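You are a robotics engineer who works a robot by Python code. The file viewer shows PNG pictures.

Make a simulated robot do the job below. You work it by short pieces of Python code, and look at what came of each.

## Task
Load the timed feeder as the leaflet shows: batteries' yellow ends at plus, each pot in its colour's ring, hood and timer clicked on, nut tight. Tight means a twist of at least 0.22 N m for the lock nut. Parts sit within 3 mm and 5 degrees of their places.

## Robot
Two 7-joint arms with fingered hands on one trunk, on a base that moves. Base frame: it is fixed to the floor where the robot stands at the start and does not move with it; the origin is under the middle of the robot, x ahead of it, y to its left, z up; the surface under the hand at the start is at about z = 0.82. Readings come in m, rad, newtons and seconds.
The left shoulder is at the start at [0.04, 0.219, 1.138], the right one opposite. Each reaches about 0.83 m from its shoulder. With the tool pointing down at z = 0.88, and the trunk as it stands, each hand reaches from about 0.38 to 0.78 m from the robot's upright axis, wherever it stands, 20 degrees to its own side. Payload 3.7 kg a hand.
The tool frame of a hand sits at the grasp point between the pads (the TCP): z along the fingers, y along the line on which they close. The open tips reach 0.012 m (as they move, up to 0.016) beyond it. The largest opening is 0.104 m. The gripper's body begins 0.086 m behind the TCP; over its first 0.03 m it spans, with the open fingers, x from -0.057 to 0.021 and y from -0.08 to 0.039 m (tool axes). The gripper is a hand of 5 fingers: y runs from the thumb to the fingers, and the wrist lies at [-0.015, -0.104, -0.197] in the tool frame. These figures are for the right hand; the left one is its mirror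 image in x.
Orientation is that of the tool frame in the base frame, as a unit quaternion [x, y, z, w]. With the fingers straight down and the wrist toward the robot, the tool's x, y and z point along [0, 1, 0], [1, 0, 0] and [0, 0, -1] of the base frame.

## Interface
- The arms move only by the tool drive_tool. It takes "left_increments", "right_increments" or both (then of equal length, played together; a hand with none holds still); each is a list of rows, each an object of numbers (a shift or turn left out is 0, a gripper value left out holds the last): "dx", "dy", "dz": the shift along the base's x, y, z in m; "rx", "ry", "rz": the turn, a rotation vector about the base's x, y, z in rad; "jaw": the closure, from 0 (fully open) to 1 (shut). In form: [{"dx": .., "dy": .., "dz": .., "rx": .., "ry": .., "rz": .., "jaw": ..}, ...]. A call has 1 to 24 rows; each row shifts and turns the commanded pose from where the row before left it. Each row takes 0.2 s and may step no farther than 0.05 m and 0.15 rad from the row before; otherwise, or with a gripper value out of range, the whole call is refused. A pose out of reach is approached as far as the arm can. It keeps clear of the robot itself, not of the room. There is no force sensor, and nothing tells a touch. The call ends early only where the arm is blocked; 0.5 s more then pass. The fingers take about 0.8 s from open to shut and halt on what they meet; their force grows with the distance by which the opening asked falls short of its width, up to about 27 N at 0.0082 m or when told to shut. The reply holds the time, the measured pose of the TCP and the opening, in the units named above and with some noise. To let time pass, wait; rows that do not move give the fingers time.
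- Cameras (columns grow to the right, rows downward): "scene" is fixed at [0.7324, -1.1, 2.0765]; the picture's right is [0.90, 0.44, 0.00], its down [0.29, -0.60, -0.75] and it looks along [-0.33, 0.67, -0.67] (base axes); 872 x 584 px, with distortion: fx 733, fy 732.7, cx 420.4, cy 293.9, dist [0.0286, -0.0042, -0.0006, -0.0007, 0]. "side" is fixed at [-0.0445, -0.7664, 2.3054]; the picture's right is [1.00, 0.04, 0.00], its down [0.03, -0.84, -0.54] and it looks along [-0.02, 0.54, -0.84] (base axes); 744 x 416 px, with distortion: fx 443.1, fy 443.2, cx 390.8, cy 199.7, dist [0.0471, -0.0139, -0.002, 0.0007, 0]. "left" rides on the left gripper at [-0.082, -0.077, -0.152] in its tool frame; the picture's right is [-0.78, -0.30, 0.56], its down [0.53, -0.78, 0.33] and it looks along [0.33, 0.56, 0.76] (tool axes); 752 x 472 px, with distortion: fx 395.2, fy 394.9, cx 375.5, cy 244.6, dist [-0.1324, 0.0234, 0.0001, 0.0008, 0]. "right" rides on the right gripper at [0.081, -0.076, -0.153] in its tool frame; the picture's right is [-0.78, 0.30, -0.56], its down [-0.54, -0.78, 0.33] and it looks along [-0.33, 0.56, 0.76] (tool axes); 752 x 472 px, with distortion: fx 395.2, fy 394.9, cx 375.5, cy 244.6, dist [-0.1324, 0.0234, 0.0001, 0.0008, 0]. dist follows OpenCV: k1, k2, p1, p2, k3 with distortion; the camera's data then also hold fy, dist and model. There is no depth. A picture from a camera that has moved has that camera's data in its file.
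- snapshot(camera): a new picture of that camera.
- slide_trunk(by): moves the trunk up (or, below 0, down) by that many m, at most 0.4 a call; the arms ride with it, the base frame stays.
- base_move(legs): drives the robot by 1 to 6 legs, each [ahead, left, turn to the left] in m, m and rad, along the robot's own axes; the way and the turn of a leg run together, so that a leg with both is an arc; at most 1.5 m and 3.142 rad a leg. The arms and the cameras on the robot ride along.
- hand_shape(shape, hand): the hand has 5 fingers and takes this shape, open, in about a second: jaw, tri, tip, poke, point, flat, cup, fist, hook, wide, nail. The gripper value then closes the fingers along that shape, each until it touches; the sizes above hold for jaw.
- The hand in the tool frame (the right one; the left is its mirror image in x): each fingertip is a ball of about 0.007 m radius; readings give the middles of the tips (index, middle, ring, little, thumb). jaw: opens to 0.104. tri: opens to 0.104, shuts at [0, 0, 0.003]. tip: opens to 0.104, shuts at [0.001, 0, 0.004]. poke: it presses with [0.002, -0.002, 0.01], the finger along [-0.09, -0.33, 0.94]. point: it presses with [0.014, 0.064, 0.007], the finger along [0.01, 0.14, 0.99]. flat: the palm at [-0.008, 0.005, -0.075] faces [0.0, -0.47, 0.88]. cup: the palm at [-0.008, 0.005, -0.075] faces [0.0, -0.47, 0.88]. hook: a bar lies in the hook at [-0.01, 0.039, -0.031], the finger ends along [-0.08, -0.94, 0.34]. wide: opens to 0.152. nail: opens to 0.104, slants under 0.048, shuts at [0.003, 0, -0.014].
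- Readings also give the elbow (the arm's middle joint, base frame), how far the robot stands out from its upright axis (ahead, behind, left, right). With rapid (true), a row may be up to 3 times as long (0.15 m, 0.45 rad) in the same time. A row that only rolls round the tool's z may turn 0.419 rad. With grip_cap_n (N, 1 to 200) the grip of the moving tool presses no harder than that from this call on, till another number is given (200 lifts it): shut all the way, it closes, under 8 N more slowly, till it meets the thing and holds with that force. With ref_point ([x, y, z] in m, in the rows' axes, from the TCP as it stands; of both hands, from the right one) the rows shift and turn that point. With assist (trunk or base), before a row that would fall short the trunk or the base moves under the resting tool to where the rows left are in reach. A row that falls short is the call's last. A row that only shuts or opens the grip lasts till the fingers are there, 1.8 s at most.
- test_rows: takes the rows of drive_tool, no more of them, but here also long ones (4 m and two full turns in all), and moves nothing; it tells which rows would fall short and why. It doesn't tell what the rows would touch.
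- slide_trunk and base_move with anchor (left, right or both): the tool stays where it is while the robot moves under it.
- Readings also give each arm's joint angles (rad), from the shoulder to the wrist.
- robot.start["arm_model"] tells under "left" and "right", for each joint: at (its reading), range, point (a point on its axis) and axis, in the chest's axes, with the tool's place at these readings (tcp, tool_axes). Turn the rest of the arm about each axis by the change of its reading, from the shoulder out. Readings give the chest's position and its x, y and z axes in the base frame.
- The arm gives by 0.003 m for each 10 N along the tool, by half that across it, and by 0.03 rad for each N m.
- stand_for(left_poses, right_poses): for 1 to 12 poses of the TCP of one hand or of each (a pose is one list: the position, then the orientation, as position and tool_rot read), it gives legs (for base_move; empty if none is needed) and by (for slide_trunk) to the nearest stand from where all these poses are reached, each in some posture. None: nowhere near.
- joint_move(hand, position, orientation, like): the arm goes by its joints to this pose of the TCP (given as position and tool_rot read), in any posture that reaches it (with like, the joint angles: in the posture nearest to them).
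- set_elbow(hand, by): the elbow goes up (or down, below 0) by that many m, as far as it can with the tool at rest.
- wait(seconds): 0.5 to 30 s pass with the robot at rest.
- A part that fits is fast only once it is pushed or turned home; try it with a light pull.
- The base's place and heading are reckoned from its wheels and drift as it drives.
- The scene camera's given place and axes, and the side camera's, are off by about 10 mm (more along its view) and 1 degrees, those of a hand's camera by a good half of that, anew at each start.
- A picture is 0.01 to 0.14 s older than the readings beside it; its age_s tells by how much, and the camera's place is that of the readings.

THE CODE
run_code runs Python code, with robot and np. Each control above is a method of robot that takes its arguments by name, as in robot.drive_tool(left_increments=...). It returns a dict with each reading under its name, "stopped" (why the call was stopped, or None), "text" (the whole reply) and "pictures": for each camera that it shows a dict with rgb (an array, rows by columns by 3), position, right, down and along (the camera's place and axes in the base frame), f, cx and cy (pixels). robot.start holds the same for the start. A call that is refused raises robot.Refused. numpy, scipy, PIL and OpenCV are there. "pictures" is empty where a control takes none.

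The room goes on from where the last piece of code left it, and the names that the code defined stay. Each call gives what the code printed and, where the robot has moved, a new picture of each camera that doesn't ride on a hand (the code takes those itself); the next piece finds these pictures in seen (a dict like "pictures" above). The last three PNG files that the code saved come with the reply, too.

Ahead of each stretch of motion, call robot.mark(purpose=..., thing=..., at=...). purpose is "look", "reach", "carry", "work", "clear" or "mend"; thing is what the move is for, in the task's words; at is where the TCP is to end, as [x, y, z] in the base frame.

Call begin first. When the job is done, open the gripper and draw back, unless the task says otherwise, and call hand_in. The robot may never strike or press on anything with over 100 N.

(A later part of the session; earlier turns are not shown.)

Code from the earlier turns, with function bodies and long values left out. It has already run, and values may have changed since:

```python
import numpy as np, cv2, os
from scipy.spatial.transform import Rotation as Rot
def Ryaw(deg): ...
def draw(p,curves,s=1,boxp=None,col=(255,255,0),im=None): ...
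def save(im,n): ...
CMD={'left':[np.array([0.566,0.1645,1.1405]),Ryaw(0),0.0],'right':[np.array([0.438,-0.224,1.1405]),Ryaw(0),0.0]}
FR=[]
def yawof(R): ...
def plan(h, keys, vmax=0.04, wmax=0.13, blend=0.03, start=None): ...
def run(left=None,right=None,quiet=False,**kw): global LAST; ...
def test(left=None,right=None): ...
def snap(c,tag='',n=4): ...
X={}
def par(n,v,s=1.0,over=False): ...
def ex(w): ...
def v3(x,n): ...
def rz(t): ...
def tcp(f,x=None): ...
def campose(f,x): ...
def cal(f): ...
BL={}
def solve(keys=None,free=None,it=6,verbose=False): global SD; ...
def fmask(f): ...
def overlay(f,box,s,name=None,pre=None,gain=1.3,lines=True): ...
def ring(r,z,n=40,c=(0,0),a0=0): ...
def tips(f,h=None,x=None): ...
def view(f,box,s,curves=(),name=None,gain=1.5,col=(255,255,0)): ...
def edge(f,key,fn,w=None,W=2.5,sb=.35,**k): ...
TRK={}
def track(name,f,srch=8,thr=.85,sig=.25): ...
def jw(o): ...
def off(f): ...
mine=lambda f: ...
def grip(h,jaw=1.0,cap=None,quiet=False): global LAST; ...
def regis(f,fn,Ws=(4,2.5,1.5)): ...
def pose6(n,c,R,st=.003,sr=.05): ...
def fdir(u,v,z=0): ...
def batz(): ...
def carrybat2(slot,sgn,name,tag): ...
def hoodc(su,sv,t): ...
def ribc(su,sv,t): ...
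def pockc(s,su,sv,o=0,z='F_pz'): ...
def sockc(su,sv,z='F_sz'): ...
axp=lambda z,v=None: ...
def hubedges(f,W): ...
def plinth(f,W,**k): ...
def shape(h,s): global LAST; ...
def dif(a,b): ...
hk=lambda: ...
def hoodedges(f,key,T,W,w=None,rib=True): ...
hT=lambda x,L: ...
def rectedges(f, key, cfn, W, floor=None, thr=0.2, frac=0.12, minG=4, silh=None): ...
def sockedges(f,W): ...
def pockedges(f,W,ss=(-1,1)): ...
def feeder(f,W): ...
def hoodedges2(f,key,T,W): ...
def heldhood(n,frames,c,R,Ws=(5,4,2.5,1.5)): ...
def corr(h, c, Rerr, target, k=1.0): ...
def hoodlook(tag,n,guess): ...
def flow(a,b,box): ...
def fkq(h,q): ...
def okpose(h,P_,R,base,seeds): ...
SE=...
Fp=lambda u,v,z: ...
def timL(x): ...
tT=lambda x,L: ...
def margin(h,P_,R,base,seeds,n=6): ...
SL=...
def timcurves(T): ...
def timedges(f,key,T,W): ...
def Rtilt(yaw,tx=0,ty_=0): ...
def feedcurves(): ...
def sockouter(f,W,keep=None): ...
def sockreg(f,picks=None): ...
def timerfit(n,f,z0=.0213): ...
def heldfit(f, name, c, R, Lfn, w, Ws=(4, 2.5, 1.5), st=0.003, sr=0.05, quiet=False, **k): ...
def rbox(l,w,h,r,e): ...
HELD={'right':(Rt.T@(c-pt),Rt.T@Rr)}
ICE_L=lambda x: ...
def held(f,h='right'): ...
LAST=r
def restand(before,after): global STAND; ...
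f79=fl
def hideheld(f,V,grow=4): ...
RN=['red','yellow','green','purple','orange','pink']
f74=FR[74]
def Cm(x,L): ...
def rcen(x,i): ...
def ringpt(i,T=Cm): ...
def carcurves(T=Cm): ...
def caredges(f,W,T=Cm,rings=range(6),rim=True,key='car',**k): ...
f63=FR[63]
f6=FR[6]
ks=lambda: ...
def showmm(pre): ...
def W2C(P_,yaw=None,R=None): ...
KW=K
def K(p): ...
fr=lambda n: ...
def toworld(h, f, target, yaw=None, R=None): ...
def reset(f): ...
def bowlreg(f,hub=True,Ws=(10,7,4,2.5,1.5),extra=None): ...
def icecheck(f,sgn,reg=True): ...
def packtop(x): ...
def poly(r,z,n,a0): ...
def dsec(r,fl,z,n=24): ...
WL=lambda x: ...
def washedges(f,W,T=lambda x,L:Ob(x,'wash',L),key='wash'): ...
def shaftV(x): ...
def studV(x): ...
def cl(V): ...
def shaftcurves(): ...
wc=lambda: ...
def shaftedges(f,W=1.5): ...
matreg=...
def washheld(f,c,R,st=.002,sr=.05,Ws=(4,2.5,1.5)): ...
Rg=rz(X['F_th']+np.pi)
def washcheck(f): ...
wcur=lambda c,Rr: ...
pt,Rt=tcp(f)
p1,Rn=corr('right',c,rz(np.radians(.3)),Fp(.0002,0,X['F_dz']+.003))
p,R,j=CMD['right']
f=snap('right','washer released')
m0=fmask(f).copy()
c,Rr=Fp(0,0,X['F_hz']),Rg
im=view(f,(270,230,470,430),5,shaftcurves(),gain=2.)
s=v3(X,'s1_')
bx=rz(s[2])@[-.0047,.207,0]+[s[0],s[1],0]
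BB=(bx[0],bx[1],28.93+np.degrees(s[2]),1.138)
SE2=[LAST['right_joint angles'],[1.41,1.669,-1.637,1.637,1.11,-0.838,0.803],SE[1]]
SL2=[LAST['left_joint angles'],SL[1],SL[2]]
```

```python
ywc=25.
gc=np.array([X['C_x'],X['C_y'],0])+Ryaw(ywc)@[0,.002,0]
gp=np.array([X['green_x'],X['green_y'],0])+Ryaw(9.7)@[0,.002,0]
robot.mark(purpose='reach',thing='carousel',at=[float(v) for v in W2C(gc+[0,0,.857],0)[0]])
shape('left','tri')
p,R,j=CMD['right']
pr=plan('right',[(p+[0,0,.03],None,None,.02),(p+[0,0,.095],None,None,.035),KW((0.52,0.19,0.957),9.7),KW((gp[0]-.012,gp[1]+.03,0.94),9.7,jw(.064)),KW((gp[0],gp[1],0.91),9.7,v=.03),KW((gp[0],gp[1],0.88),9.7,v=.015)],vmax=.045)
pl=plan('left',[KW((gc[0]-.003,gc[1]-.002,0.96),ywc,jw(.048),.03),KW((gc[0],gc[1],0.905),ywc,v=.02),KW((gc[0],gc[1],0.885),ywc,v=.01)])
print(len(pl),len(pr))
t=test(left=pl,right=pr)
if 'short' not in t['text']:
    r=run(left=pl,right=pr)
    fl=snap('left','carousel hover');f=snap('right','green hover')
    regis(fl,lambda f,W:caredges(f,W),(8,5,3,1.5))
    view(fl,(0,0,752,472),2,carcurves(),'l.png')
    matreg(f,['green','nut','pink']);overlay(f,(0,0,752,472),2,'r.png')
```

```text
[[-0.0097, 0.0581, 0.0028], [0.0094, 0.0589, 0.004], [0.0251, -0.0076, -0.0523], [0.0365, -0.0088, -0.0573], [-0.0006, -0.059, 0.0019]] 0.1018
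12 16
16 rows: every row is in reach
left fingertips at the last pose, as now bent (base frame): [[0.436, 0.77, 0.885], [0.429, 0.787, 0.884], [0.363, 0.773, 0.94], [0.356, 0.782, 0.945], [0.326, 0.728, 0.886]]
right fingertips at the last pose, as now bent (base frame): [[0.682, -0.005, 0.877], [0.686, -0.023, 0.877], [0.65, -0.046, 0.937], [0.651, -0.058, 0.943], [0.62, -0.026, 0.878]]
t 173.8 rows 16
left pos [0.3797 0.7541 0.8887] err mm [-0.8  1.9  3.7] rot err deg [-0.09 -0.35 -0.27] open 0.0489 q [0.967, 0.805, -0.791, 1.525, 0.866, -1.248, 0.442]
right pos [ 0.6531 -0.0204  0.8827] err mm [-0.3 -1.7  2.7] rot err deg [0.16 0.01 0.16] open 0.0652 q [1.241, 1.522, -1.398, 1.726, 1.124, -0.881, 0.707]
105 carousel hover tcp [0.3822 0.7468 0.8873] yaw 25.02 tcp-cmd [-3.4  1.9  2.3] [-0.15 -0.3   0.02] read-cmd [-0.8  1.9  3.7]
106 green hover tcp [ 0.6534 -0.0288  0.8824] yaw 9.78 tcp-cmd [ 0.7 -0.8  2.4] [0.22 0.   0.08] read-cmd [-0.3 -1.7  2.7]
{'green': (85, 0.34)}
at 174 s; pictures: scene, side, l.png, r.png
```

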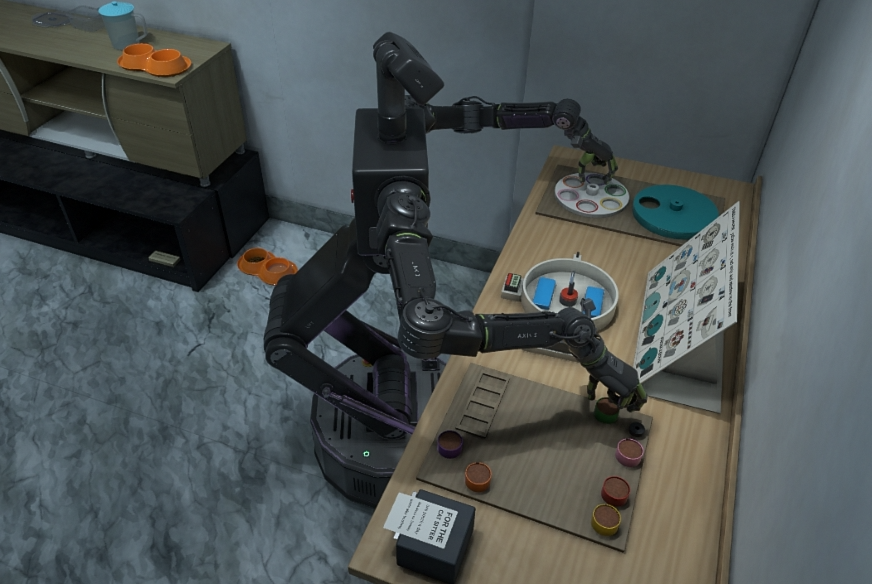

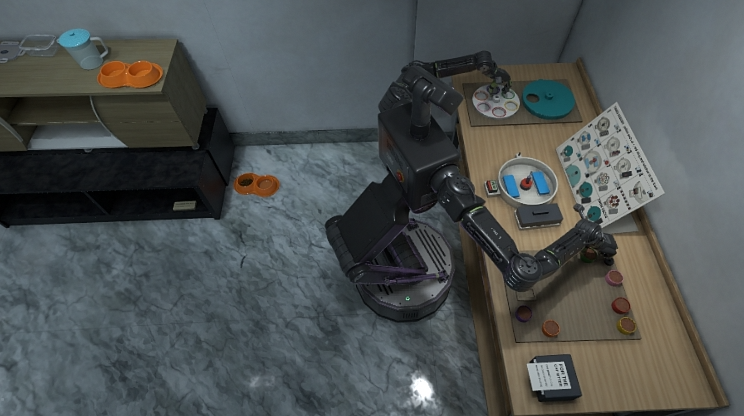

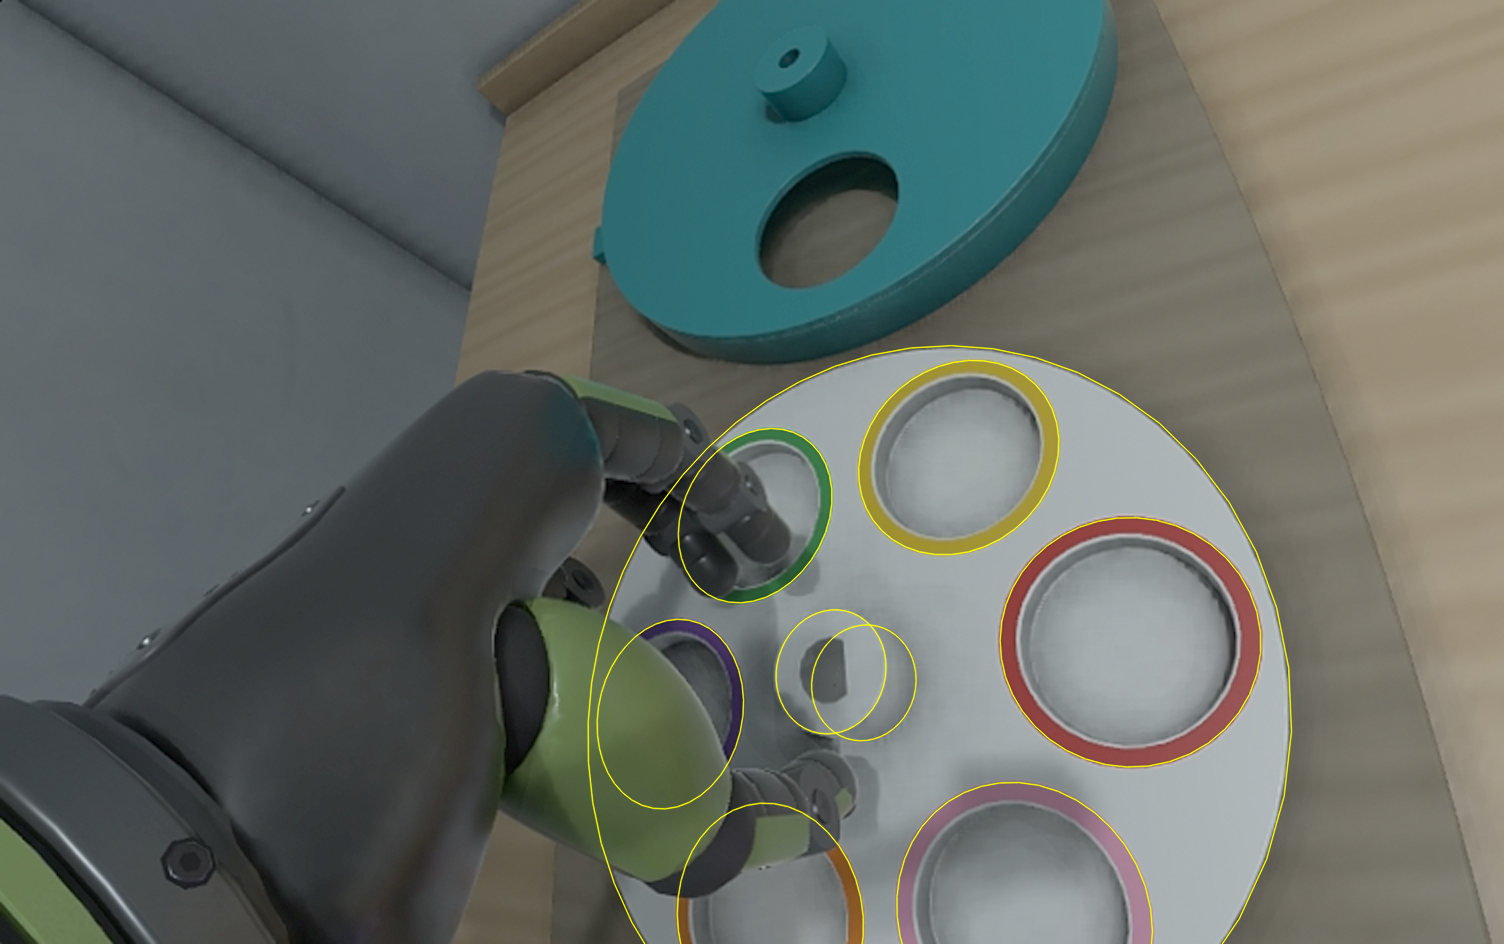

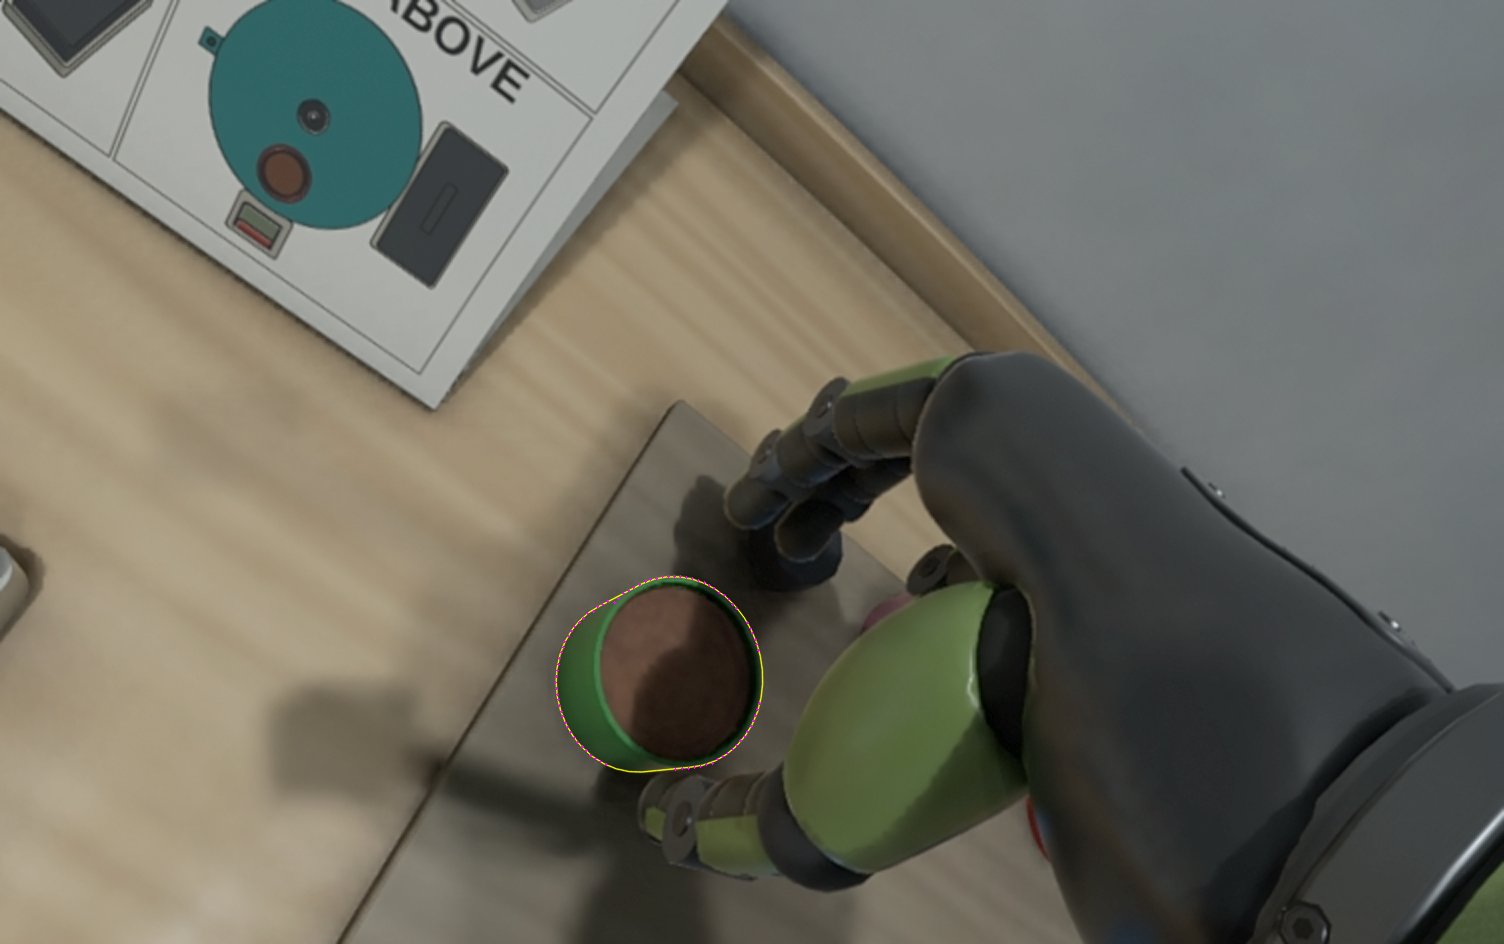

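```python
f105,f106=fl,f
par('C_dr',.0086,.002);par('C_df',.0052,.002);par('C_wd',.009,.004)
def hubcar(f,W,T=Cm,key='car'):
    edge(f,key+'D',lambda x:T(x,dsec(x['C_dr'],x['C_df'],x['C_hz'])),(-1,-1,-1),W,closed=True,step=2,minG=4,sb=.2)
def welledges(f,W,T=Cm,rings=range(6),key='car'):
    Cc=campose(f,X)[1]
    for i in rings:
        c0=T(X,[*rcen(X,i),0])[0]
        def far(P3,p,c0=c0):
            n=(c0-P3);n[:,2]=0;n/=np.linalg.norm(n,axis=1)[:,None];d=Cc-P3
            return (n*d).sum(1)/d[:,2]>.25
        edge(f,f'{key}w{i}',lambda x,i=i:T(x,ring(x['C_wr'],0,48,rcen(x,i))),(-1,-1,-1),W,closed=True,minG=4,keep=far)
        edge(f,f'{key}f{i}',lambda x,i=i:T(x,ring(x['C_wr'],-x['C_wd'],48,rcen(x,i))),(1,1,1),W+1,closed=True,minG=2,keep=far)
X['C_wr']=.0258
for W in (3,2,1.5):
    for q in (f105,f79): hubcar(q,W)
    for q in (f105,f63,f74): welledges(q,min(W,1.5),rings=(0,1,5))
    solve([k for q in (f105,f79,f63,f74,f6) for k in mine(q)],lambda n:n.startswith(('C_','f105_','f79_')),4)
showmm('C_');off(f105)
def carcur2(T=Cm): return [cl(T(X,ring(X['C_wr'],z,40,rcen(X,i)))) for i in (0,1,5) for z in (0,-X['C_wd'])]+[cl(T(X,dsec(X['C_dr'],X['C_df'],X['C_hz'])))]+[cl(T(X,ring(X['C_hr'],z))) for z in(0,X['C_hz'])]
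A=view(f105,(370,170,640,400),4,[],gain=1.);A=np.clip((A.astype(float)-90)*2.3,0,255).astype(np.uint8);B=A.copy();draw(cal(f105),carcur2(),4,(370,170,640,400),im=B,col=(255,255,0))
save(A,'a.png');save(B,'b.png');view(f74,(470,0,620,150),6,carcur2(),'c.png')
```

```text
C_x=383.96±0.13  C_y=744.22±0.41  C_th=-83.91±0.05  C_z=842.36±0.13  C_rc=71.95±0.10  C_ro=31.30±0.09  C_R=107.22±0.17  C_hr=16.50  C_hz=20.39±0.17  C_wr=25.55±0.10  C_dr=8.70±0.11  C_df=5.15±0.15  C_wd=8.40±0.22
105 carousel hover tcp [0.3823 0.7469 0.8872] yaw 24.99 tcp-cmd [-3.4  2.1  2.2] [-0.14 -0.41 -0.01] read-cmd [-0.8  1.9  3.7]
at 174 s; pictures: a.png, b.png, c.png
```

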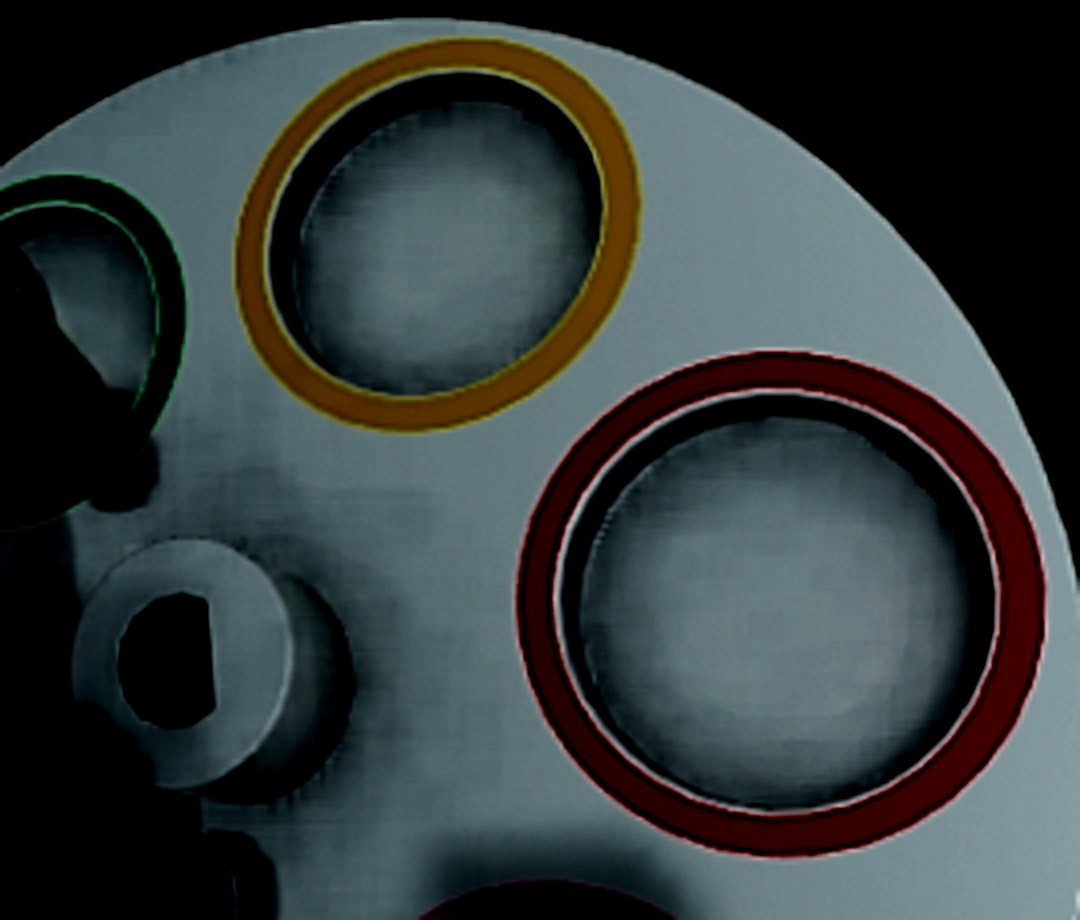

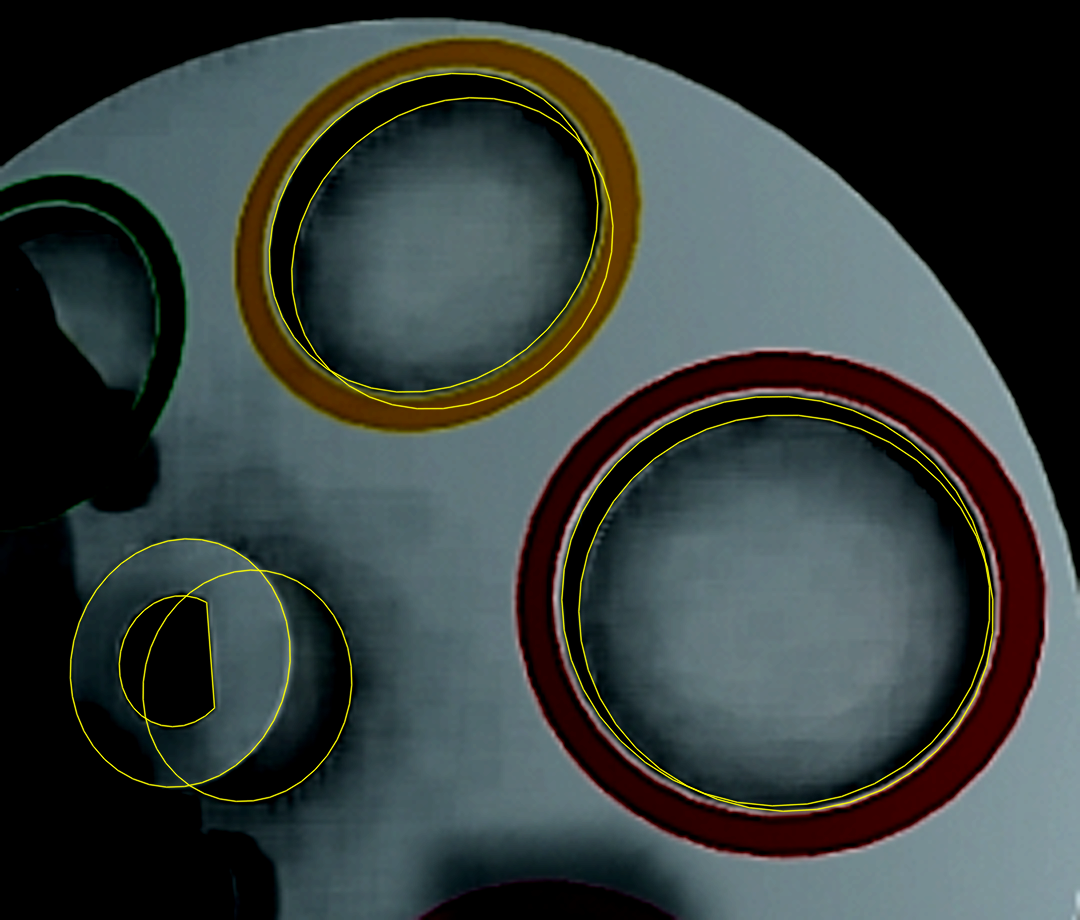

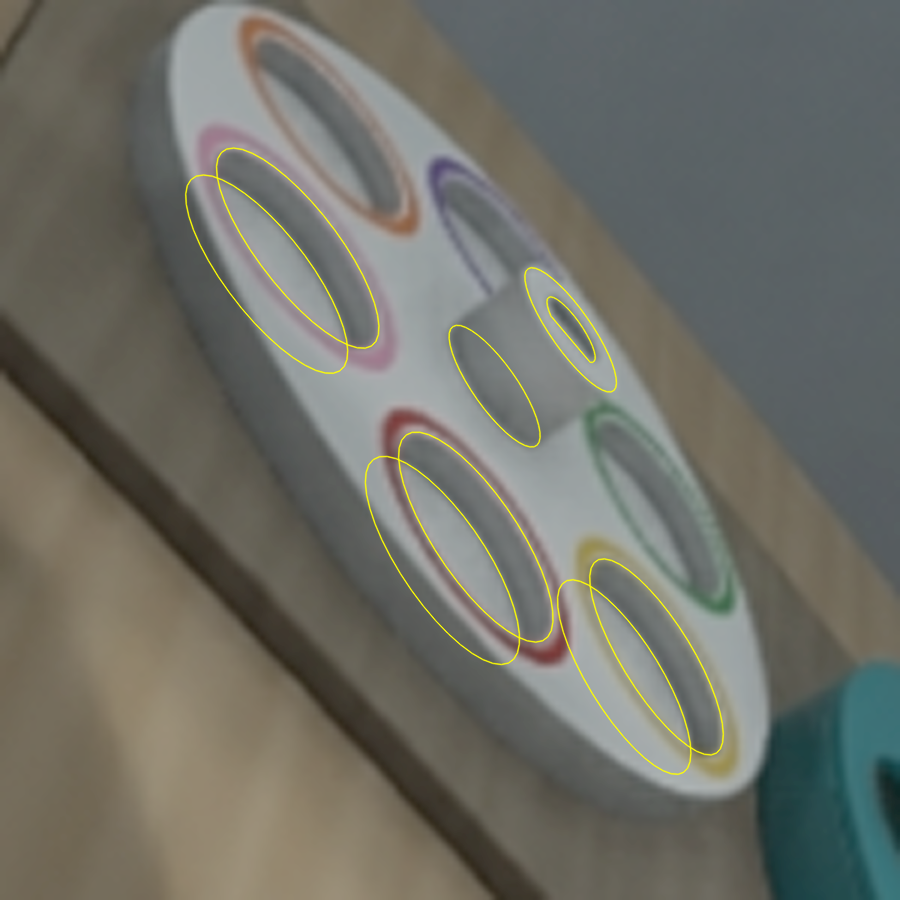

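```python
gc=np.array([X['C_x'],X['C_y'],0])+Ryaw(ywc)@[0,.002,0]
pn,Rn=toworld('left',f105,gc+[0,0,.8568],ywc)
r=run(left=plan('left',[(pn,Rn,None,.012)]))
fl=snap('left','carousel down');regis(fl,lambda f,W:caredges(f,W),(6,3,1.5));print(tips(fl)[[0,1,4]]-[X['C_x'],X['C_y'],X['C_z']])
```

```text
t 175.1 rows 5
left pos [0.3828 0.7522 0.8566] err mm [-1.2  1.9  2. ] rot err deg [ 0.27 -0.4  -0.13] open 0.0489 q [0.92, 0.782, -0.808, 1.497, 0.819, -1.19, 0.449]
107 carousel down tcp [0.3853 0.7454 0.8561] yaw 25.04 tcp-cmd [-3.9  2.4  1.5] [ 0.21 -0.47  0.03] read-cmd [-1.2  1.9  2. ]
[[ 0.034   0.0065  0.0101]
 [ 0.0272  0.0224  0.0108]
 [-0.0278 -0.0125  0.0112]]
at 175 s; pictures: scene, side
```

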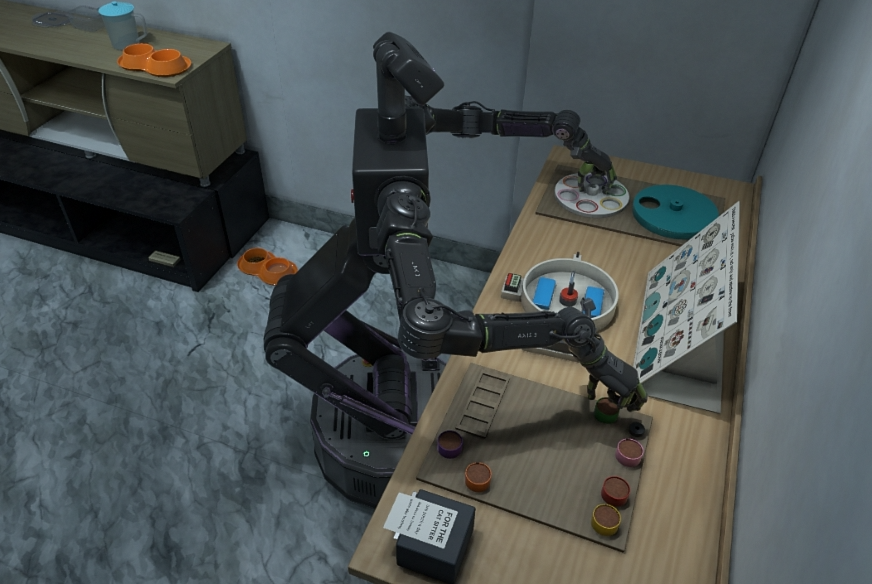

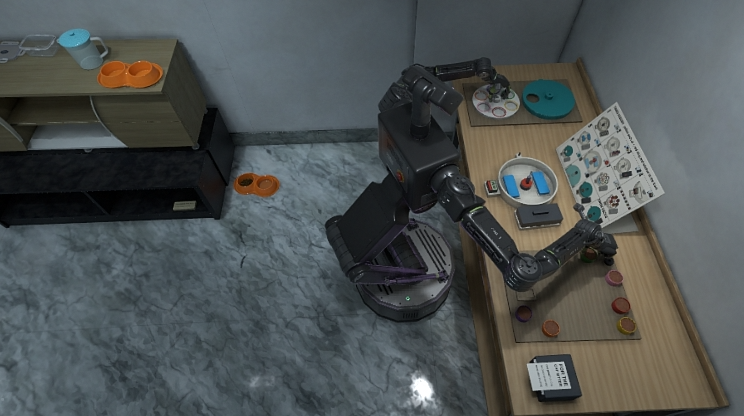

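```python
f107=fl
def carheld(f,c,R,st=.003,sr=.04,Ws=(6,3,1.5),rim=True,rings=range(6),h='left'):
    n=f"Hc{f['id']}";T=pose6(n,c,R,st,sr)
    for W in Ws:
        caredges(f,W,T,rings=rings,rim=rim,key=n);solve([k for k in mine(f) if str(k[1]).startswith(n)],lambda m:m.startswith(n+'_'),4)
    cc=v3(X,n+'_p');RR=ex(v3(X,n+'_r'))@R;pt,Rt=tcp(f)
    if h: HELD[h]=(Rt.T@(cc-pt),Rt.T@RR)
    print('carousel',cc,'tilt',np.round(np.degrees(RR[:2,2]),2),'dir',round(np.degrees(np.arctan2(RR[1,0],RR[0,0])),2),'in tool',np.round(Rt.T@(cc-pt)*1e3,1),'sd',np.round([SD[f'{n}_p{i}']*1e3 for i in range(3)],2),np.round([np.degrees(SD[f'{n}_r{i}']) for i in range(3)],2),'rms',np.round(np.sqrt(np.mean(np.concatenate([BL[k][0](X) for k in mine(f) if str(k[1]).startswith(n)])**2)),2))
    return cc,RR
grip('left',1.0,22)
fl=snap('left','carousel gripped')
c,Rr=carheld(fl,Cm(X,[0,0,0])[0],rz(X['C_th']))
robot.mark(purpose='carry',thing='carousel',at=[float(v) for v in W2C(Fp(0,0,.878),0)[0]])
p,R,j=CMD['left']
r=run(left=[(p+[0,0,.005],R,j),(p+[0,0,.015],R,j),(p+[0,0,.03],R,j)])
fl=snap('left','carousel lifted');c,Rr=held(fl,'left');c,Rr=carheld(fl,c,Rr)
overlay(fl,(0,0,752,472),2,'l.png')
```

```text
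left pos [0.3829 0.7525 0.8567] err mm [-1.1  2.2  2.1] rot err deg [ 0.27 -0.4  -0.13] open 0.0295 q [0.92, 0.782, -0.808, 1.496, 0.819, -1.19, 0.447]
tips [-0.0089, 0.0182, 0.0027] [0.0094, 0.0161, 0.0038] [-0.0001, -0.0275, 0.003]
carousel [0.3842 0.7428 0.8434] tilt [ 0.15 -0.03] dir -83.88 in tool [-0.8 -3.4 13.2] sd [0.04 0.03 0.16] [0.09 0.09 0.02] rms 0.14
t 177.7 rows 3
left pos [0.384  0.7515 0.8887] err mm [0.  1.2 4.1] rot err deg [ 0.16  0.08 -0.13] open 0.024 q [0.979, 0.78, -0.792, 1.513, 0.85, -1.272, 0.44]
carousel [0.3868 0.7421 0.876 ] tilt [ 1.33 -1.47] dir -83.55 in tool [-0.8 -2.5 13.3] sd [0.04 0.03 0.16] [0.1  0.09 0.02] rms 0.14
at 178 s; pictures: scene, side, l.png
```

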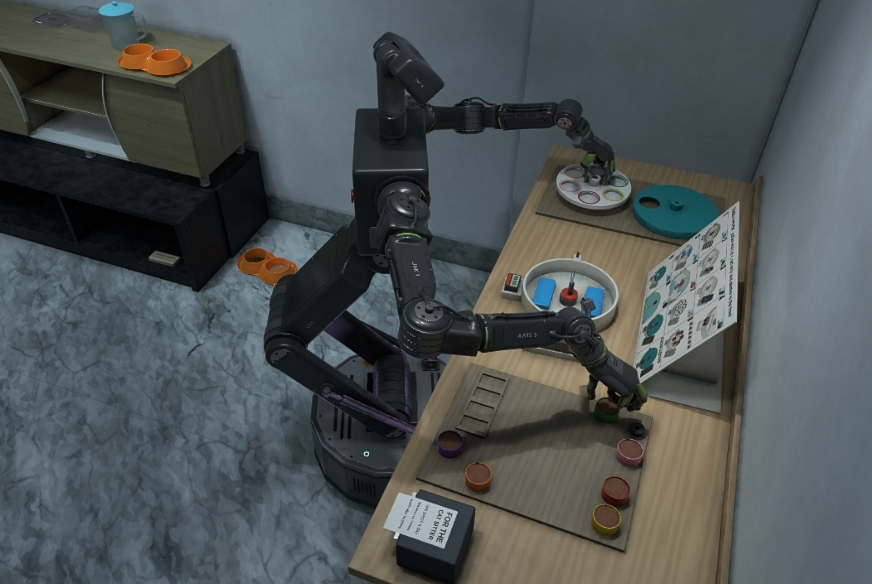

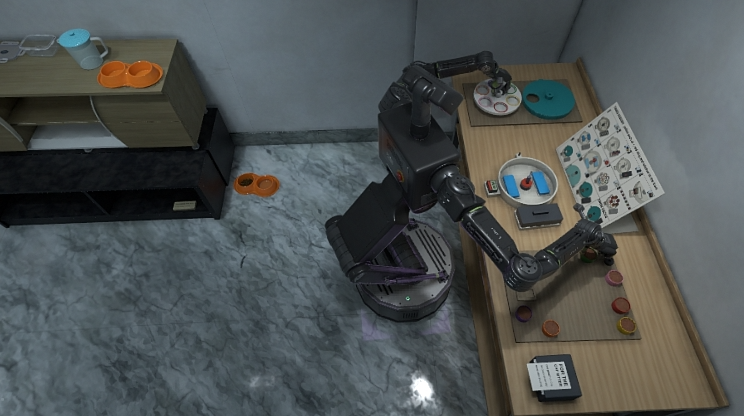

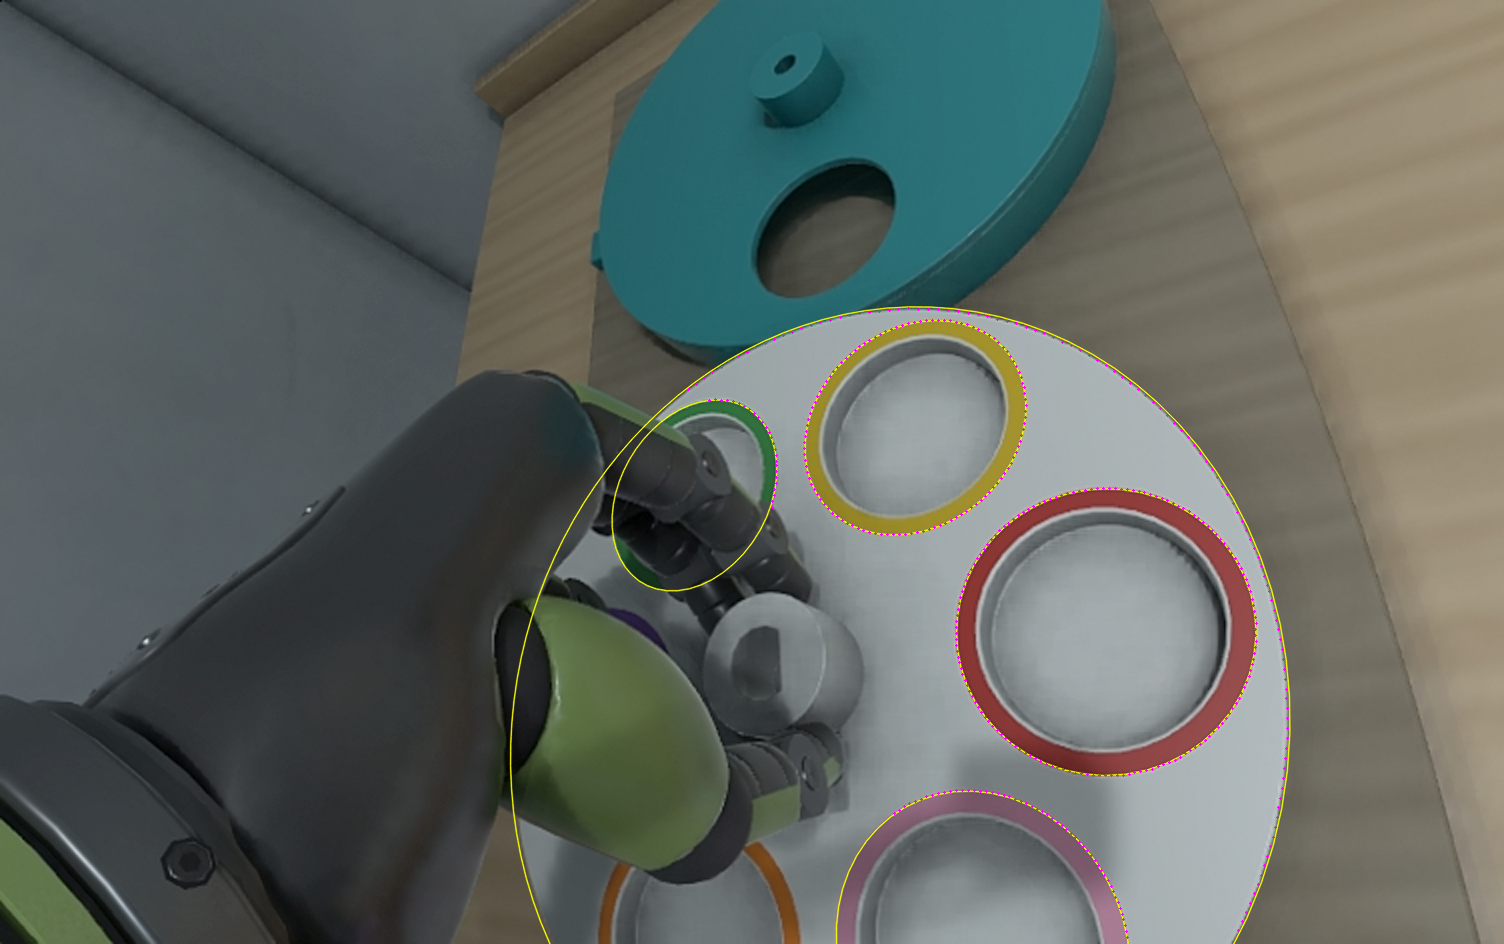

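```python
f109=fl
for i in (108,109): print(FR[i]['read']['left_fingertips'],FR[i]['read']['left_opening'])
print(HELD['left'])
Rg=rz(X['F_th']+np.pi);CT=0.012
pn,Rn=corr('left',c,Rr@Rg.T,Fp(0,0,X['F_tz']+CT+.010));print(pn,yawof(Rn),np.degrees(Rot.from_matrix(Rn@Ryaw(yawof(Rn)).T).as_rotvec()))
p,R,j=CMD['left']
pl=plan('left',[(p+[0.0,-0.03,.06],20,None,.025),((0.425,0.52,0.972),-22,None),(pn+[-.004,.02,.012],Rn,None),(pn,Rn,None,.012)],vmax=.04,wmax=.11)
for q in pl: print(np.round(q[0],3),round(yawof(q[1]),1))
test(left=pl)
A=view(FR[108],(290,220,450,420),5,[],gain=1.5);B=view(f109,(290,220,450,420),5,[],gain=1.5);save(np.hstack([A,B]),'a.png')
```

```text
[[-0.0089, 0.0182, 0.0027], [0.0094, 0.0161, 0.0038], [0.0244, -0.0072, -0.0562], [0.0368, -0.0082, -0.0622], [-0.0001, -0.0275, 0.003]] 0.0295
[[-0.009, 0.016, 0.0034], [0.0089, 0.0158, 0.0027], [0.0251, -0.0059, -0.064], [0.0358, -0.0072, -0.0701], [-0.0003, -0.0248, 0.0028]] 0.024
(array([-0.0008, -0.0025,  0.0133]), array([[-0.9478, -0.3179, -0.0257],
       [-0.3181,  0.948 ,  0.0049],
       [ 0.0229,  0.0128, -0.9997]]))
[0.4652 0.287  0.9537] -61.28284905010208 [-1.0063  1.2589 -0.0038]
[0.384 0.747 0.891] 24.8
[0.384 0.738 0.91 ] 23.1
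[0.384 0.727 0.931] 21.1
[0.387 0.708 0.945] 17.4
[0.392 0.681 0.95 ] 11.7
[0.398 0.652 0.954] 5.6
[0.404 0.623 0.958] -0.4
[0.41  0.594 0.962] -6.4
[0.416 0.566 0.966] -12.4
[0.421 0.537 0.97 ] -18.4
[0.427 0.507 0.971] -24.4
[0.433 0.474 0.971] -30.4
[0.438 0.442 0.97 ] -36.4
[0.444 0.409 0.969] -42.5
[0.449 0.376 0.968] -48.5
[0.455 0.344 0.967] -54.5
[0.46  0.315 0.965] -59.6
[0.463 0.299 0.961] -61.3
[0.465 0.29  0.956] -61.3
[0.465 0.287 0.954] -61.3
20 rows: every row is in reach
left fingertips at the last pose, as now bent (base frame): [[0.464, 0.27, 0.953], [0.48, 0.279, 0.953], [0.484, 0.308, 1.019], [0.494, 0.313, 1.025], [0.452, 0.31, 0.953]]
at 178 s; pictures: scene, side, a.png
```

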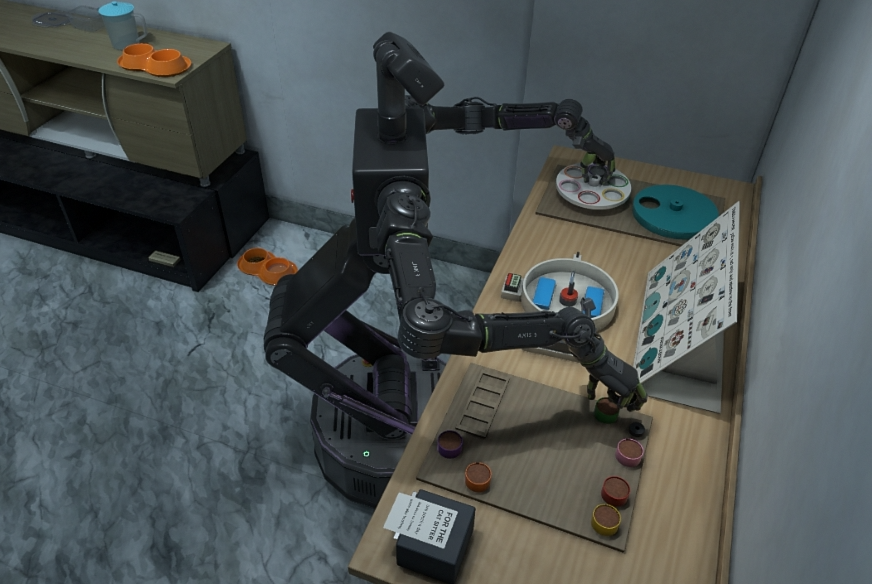

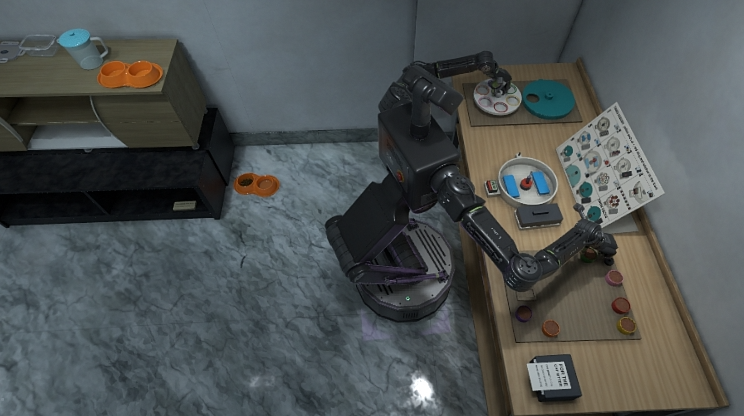

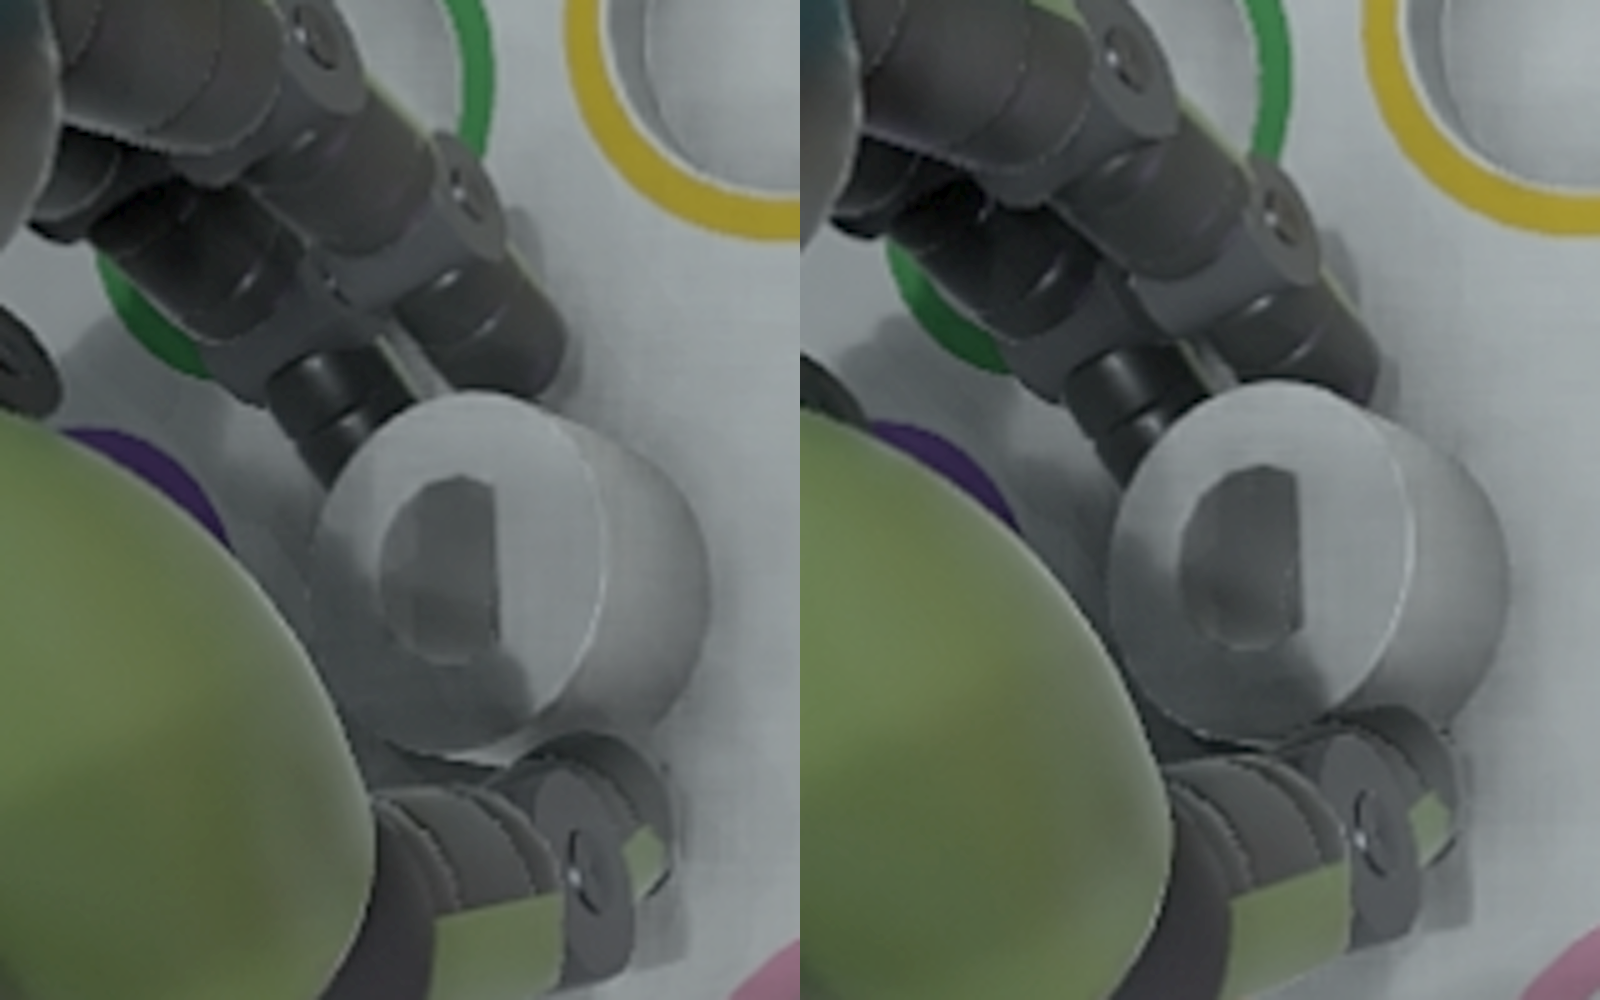

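```python
r=run(left=pl)
fl=snap('left','carousel over stud')
c,Rr=held(fl,'left')
view(fl,(0,0,752,472),2,feedcurves()+shaftcurves(),'l.png')
print(sum(track(k,fl,12,.8) for k in TRK))
solve(mine(fl),lambda n:n.startswith(f"f{fl['id']}_"),4);off(fl)
c,Rr=held(fl,'left');c,Rr=carheld(fl,c,Rr)
print((c-Fp(0,0,X['F_tz']))@rz(X['F_th'])*1e3)
```

```text
t 182.4 rows 20
left pos [0.4635 0.2897 0.9554] err mm [-1.7  2.7  1.7] rot err deg [-0.25 -0.04 -0.11] open 0.0229 q [1.232, -0.026, -1.0, 1.333, 1.342, -1.412, -0.382]
6
110 carousel over stud tcp [0.4648 0.2826 0.9552] yaw -61.70 tcp-cmd [-2.   3.6  1.5] [-0.22  0.05  0.01] read-cmd [-1.6  2.7  1.7]
carousel [0.4633 0.2839 0.9414] tilt [0.94 0.25] dir -168.1 in tool [-0.3 -2.  13.9] sd [0.04 0.05 0.19] [0.1  0.1  0.03] rms 0.25
[-1.734   3.0891 18.236 ]
at 182 s; pictures: scene, side, l.png
```

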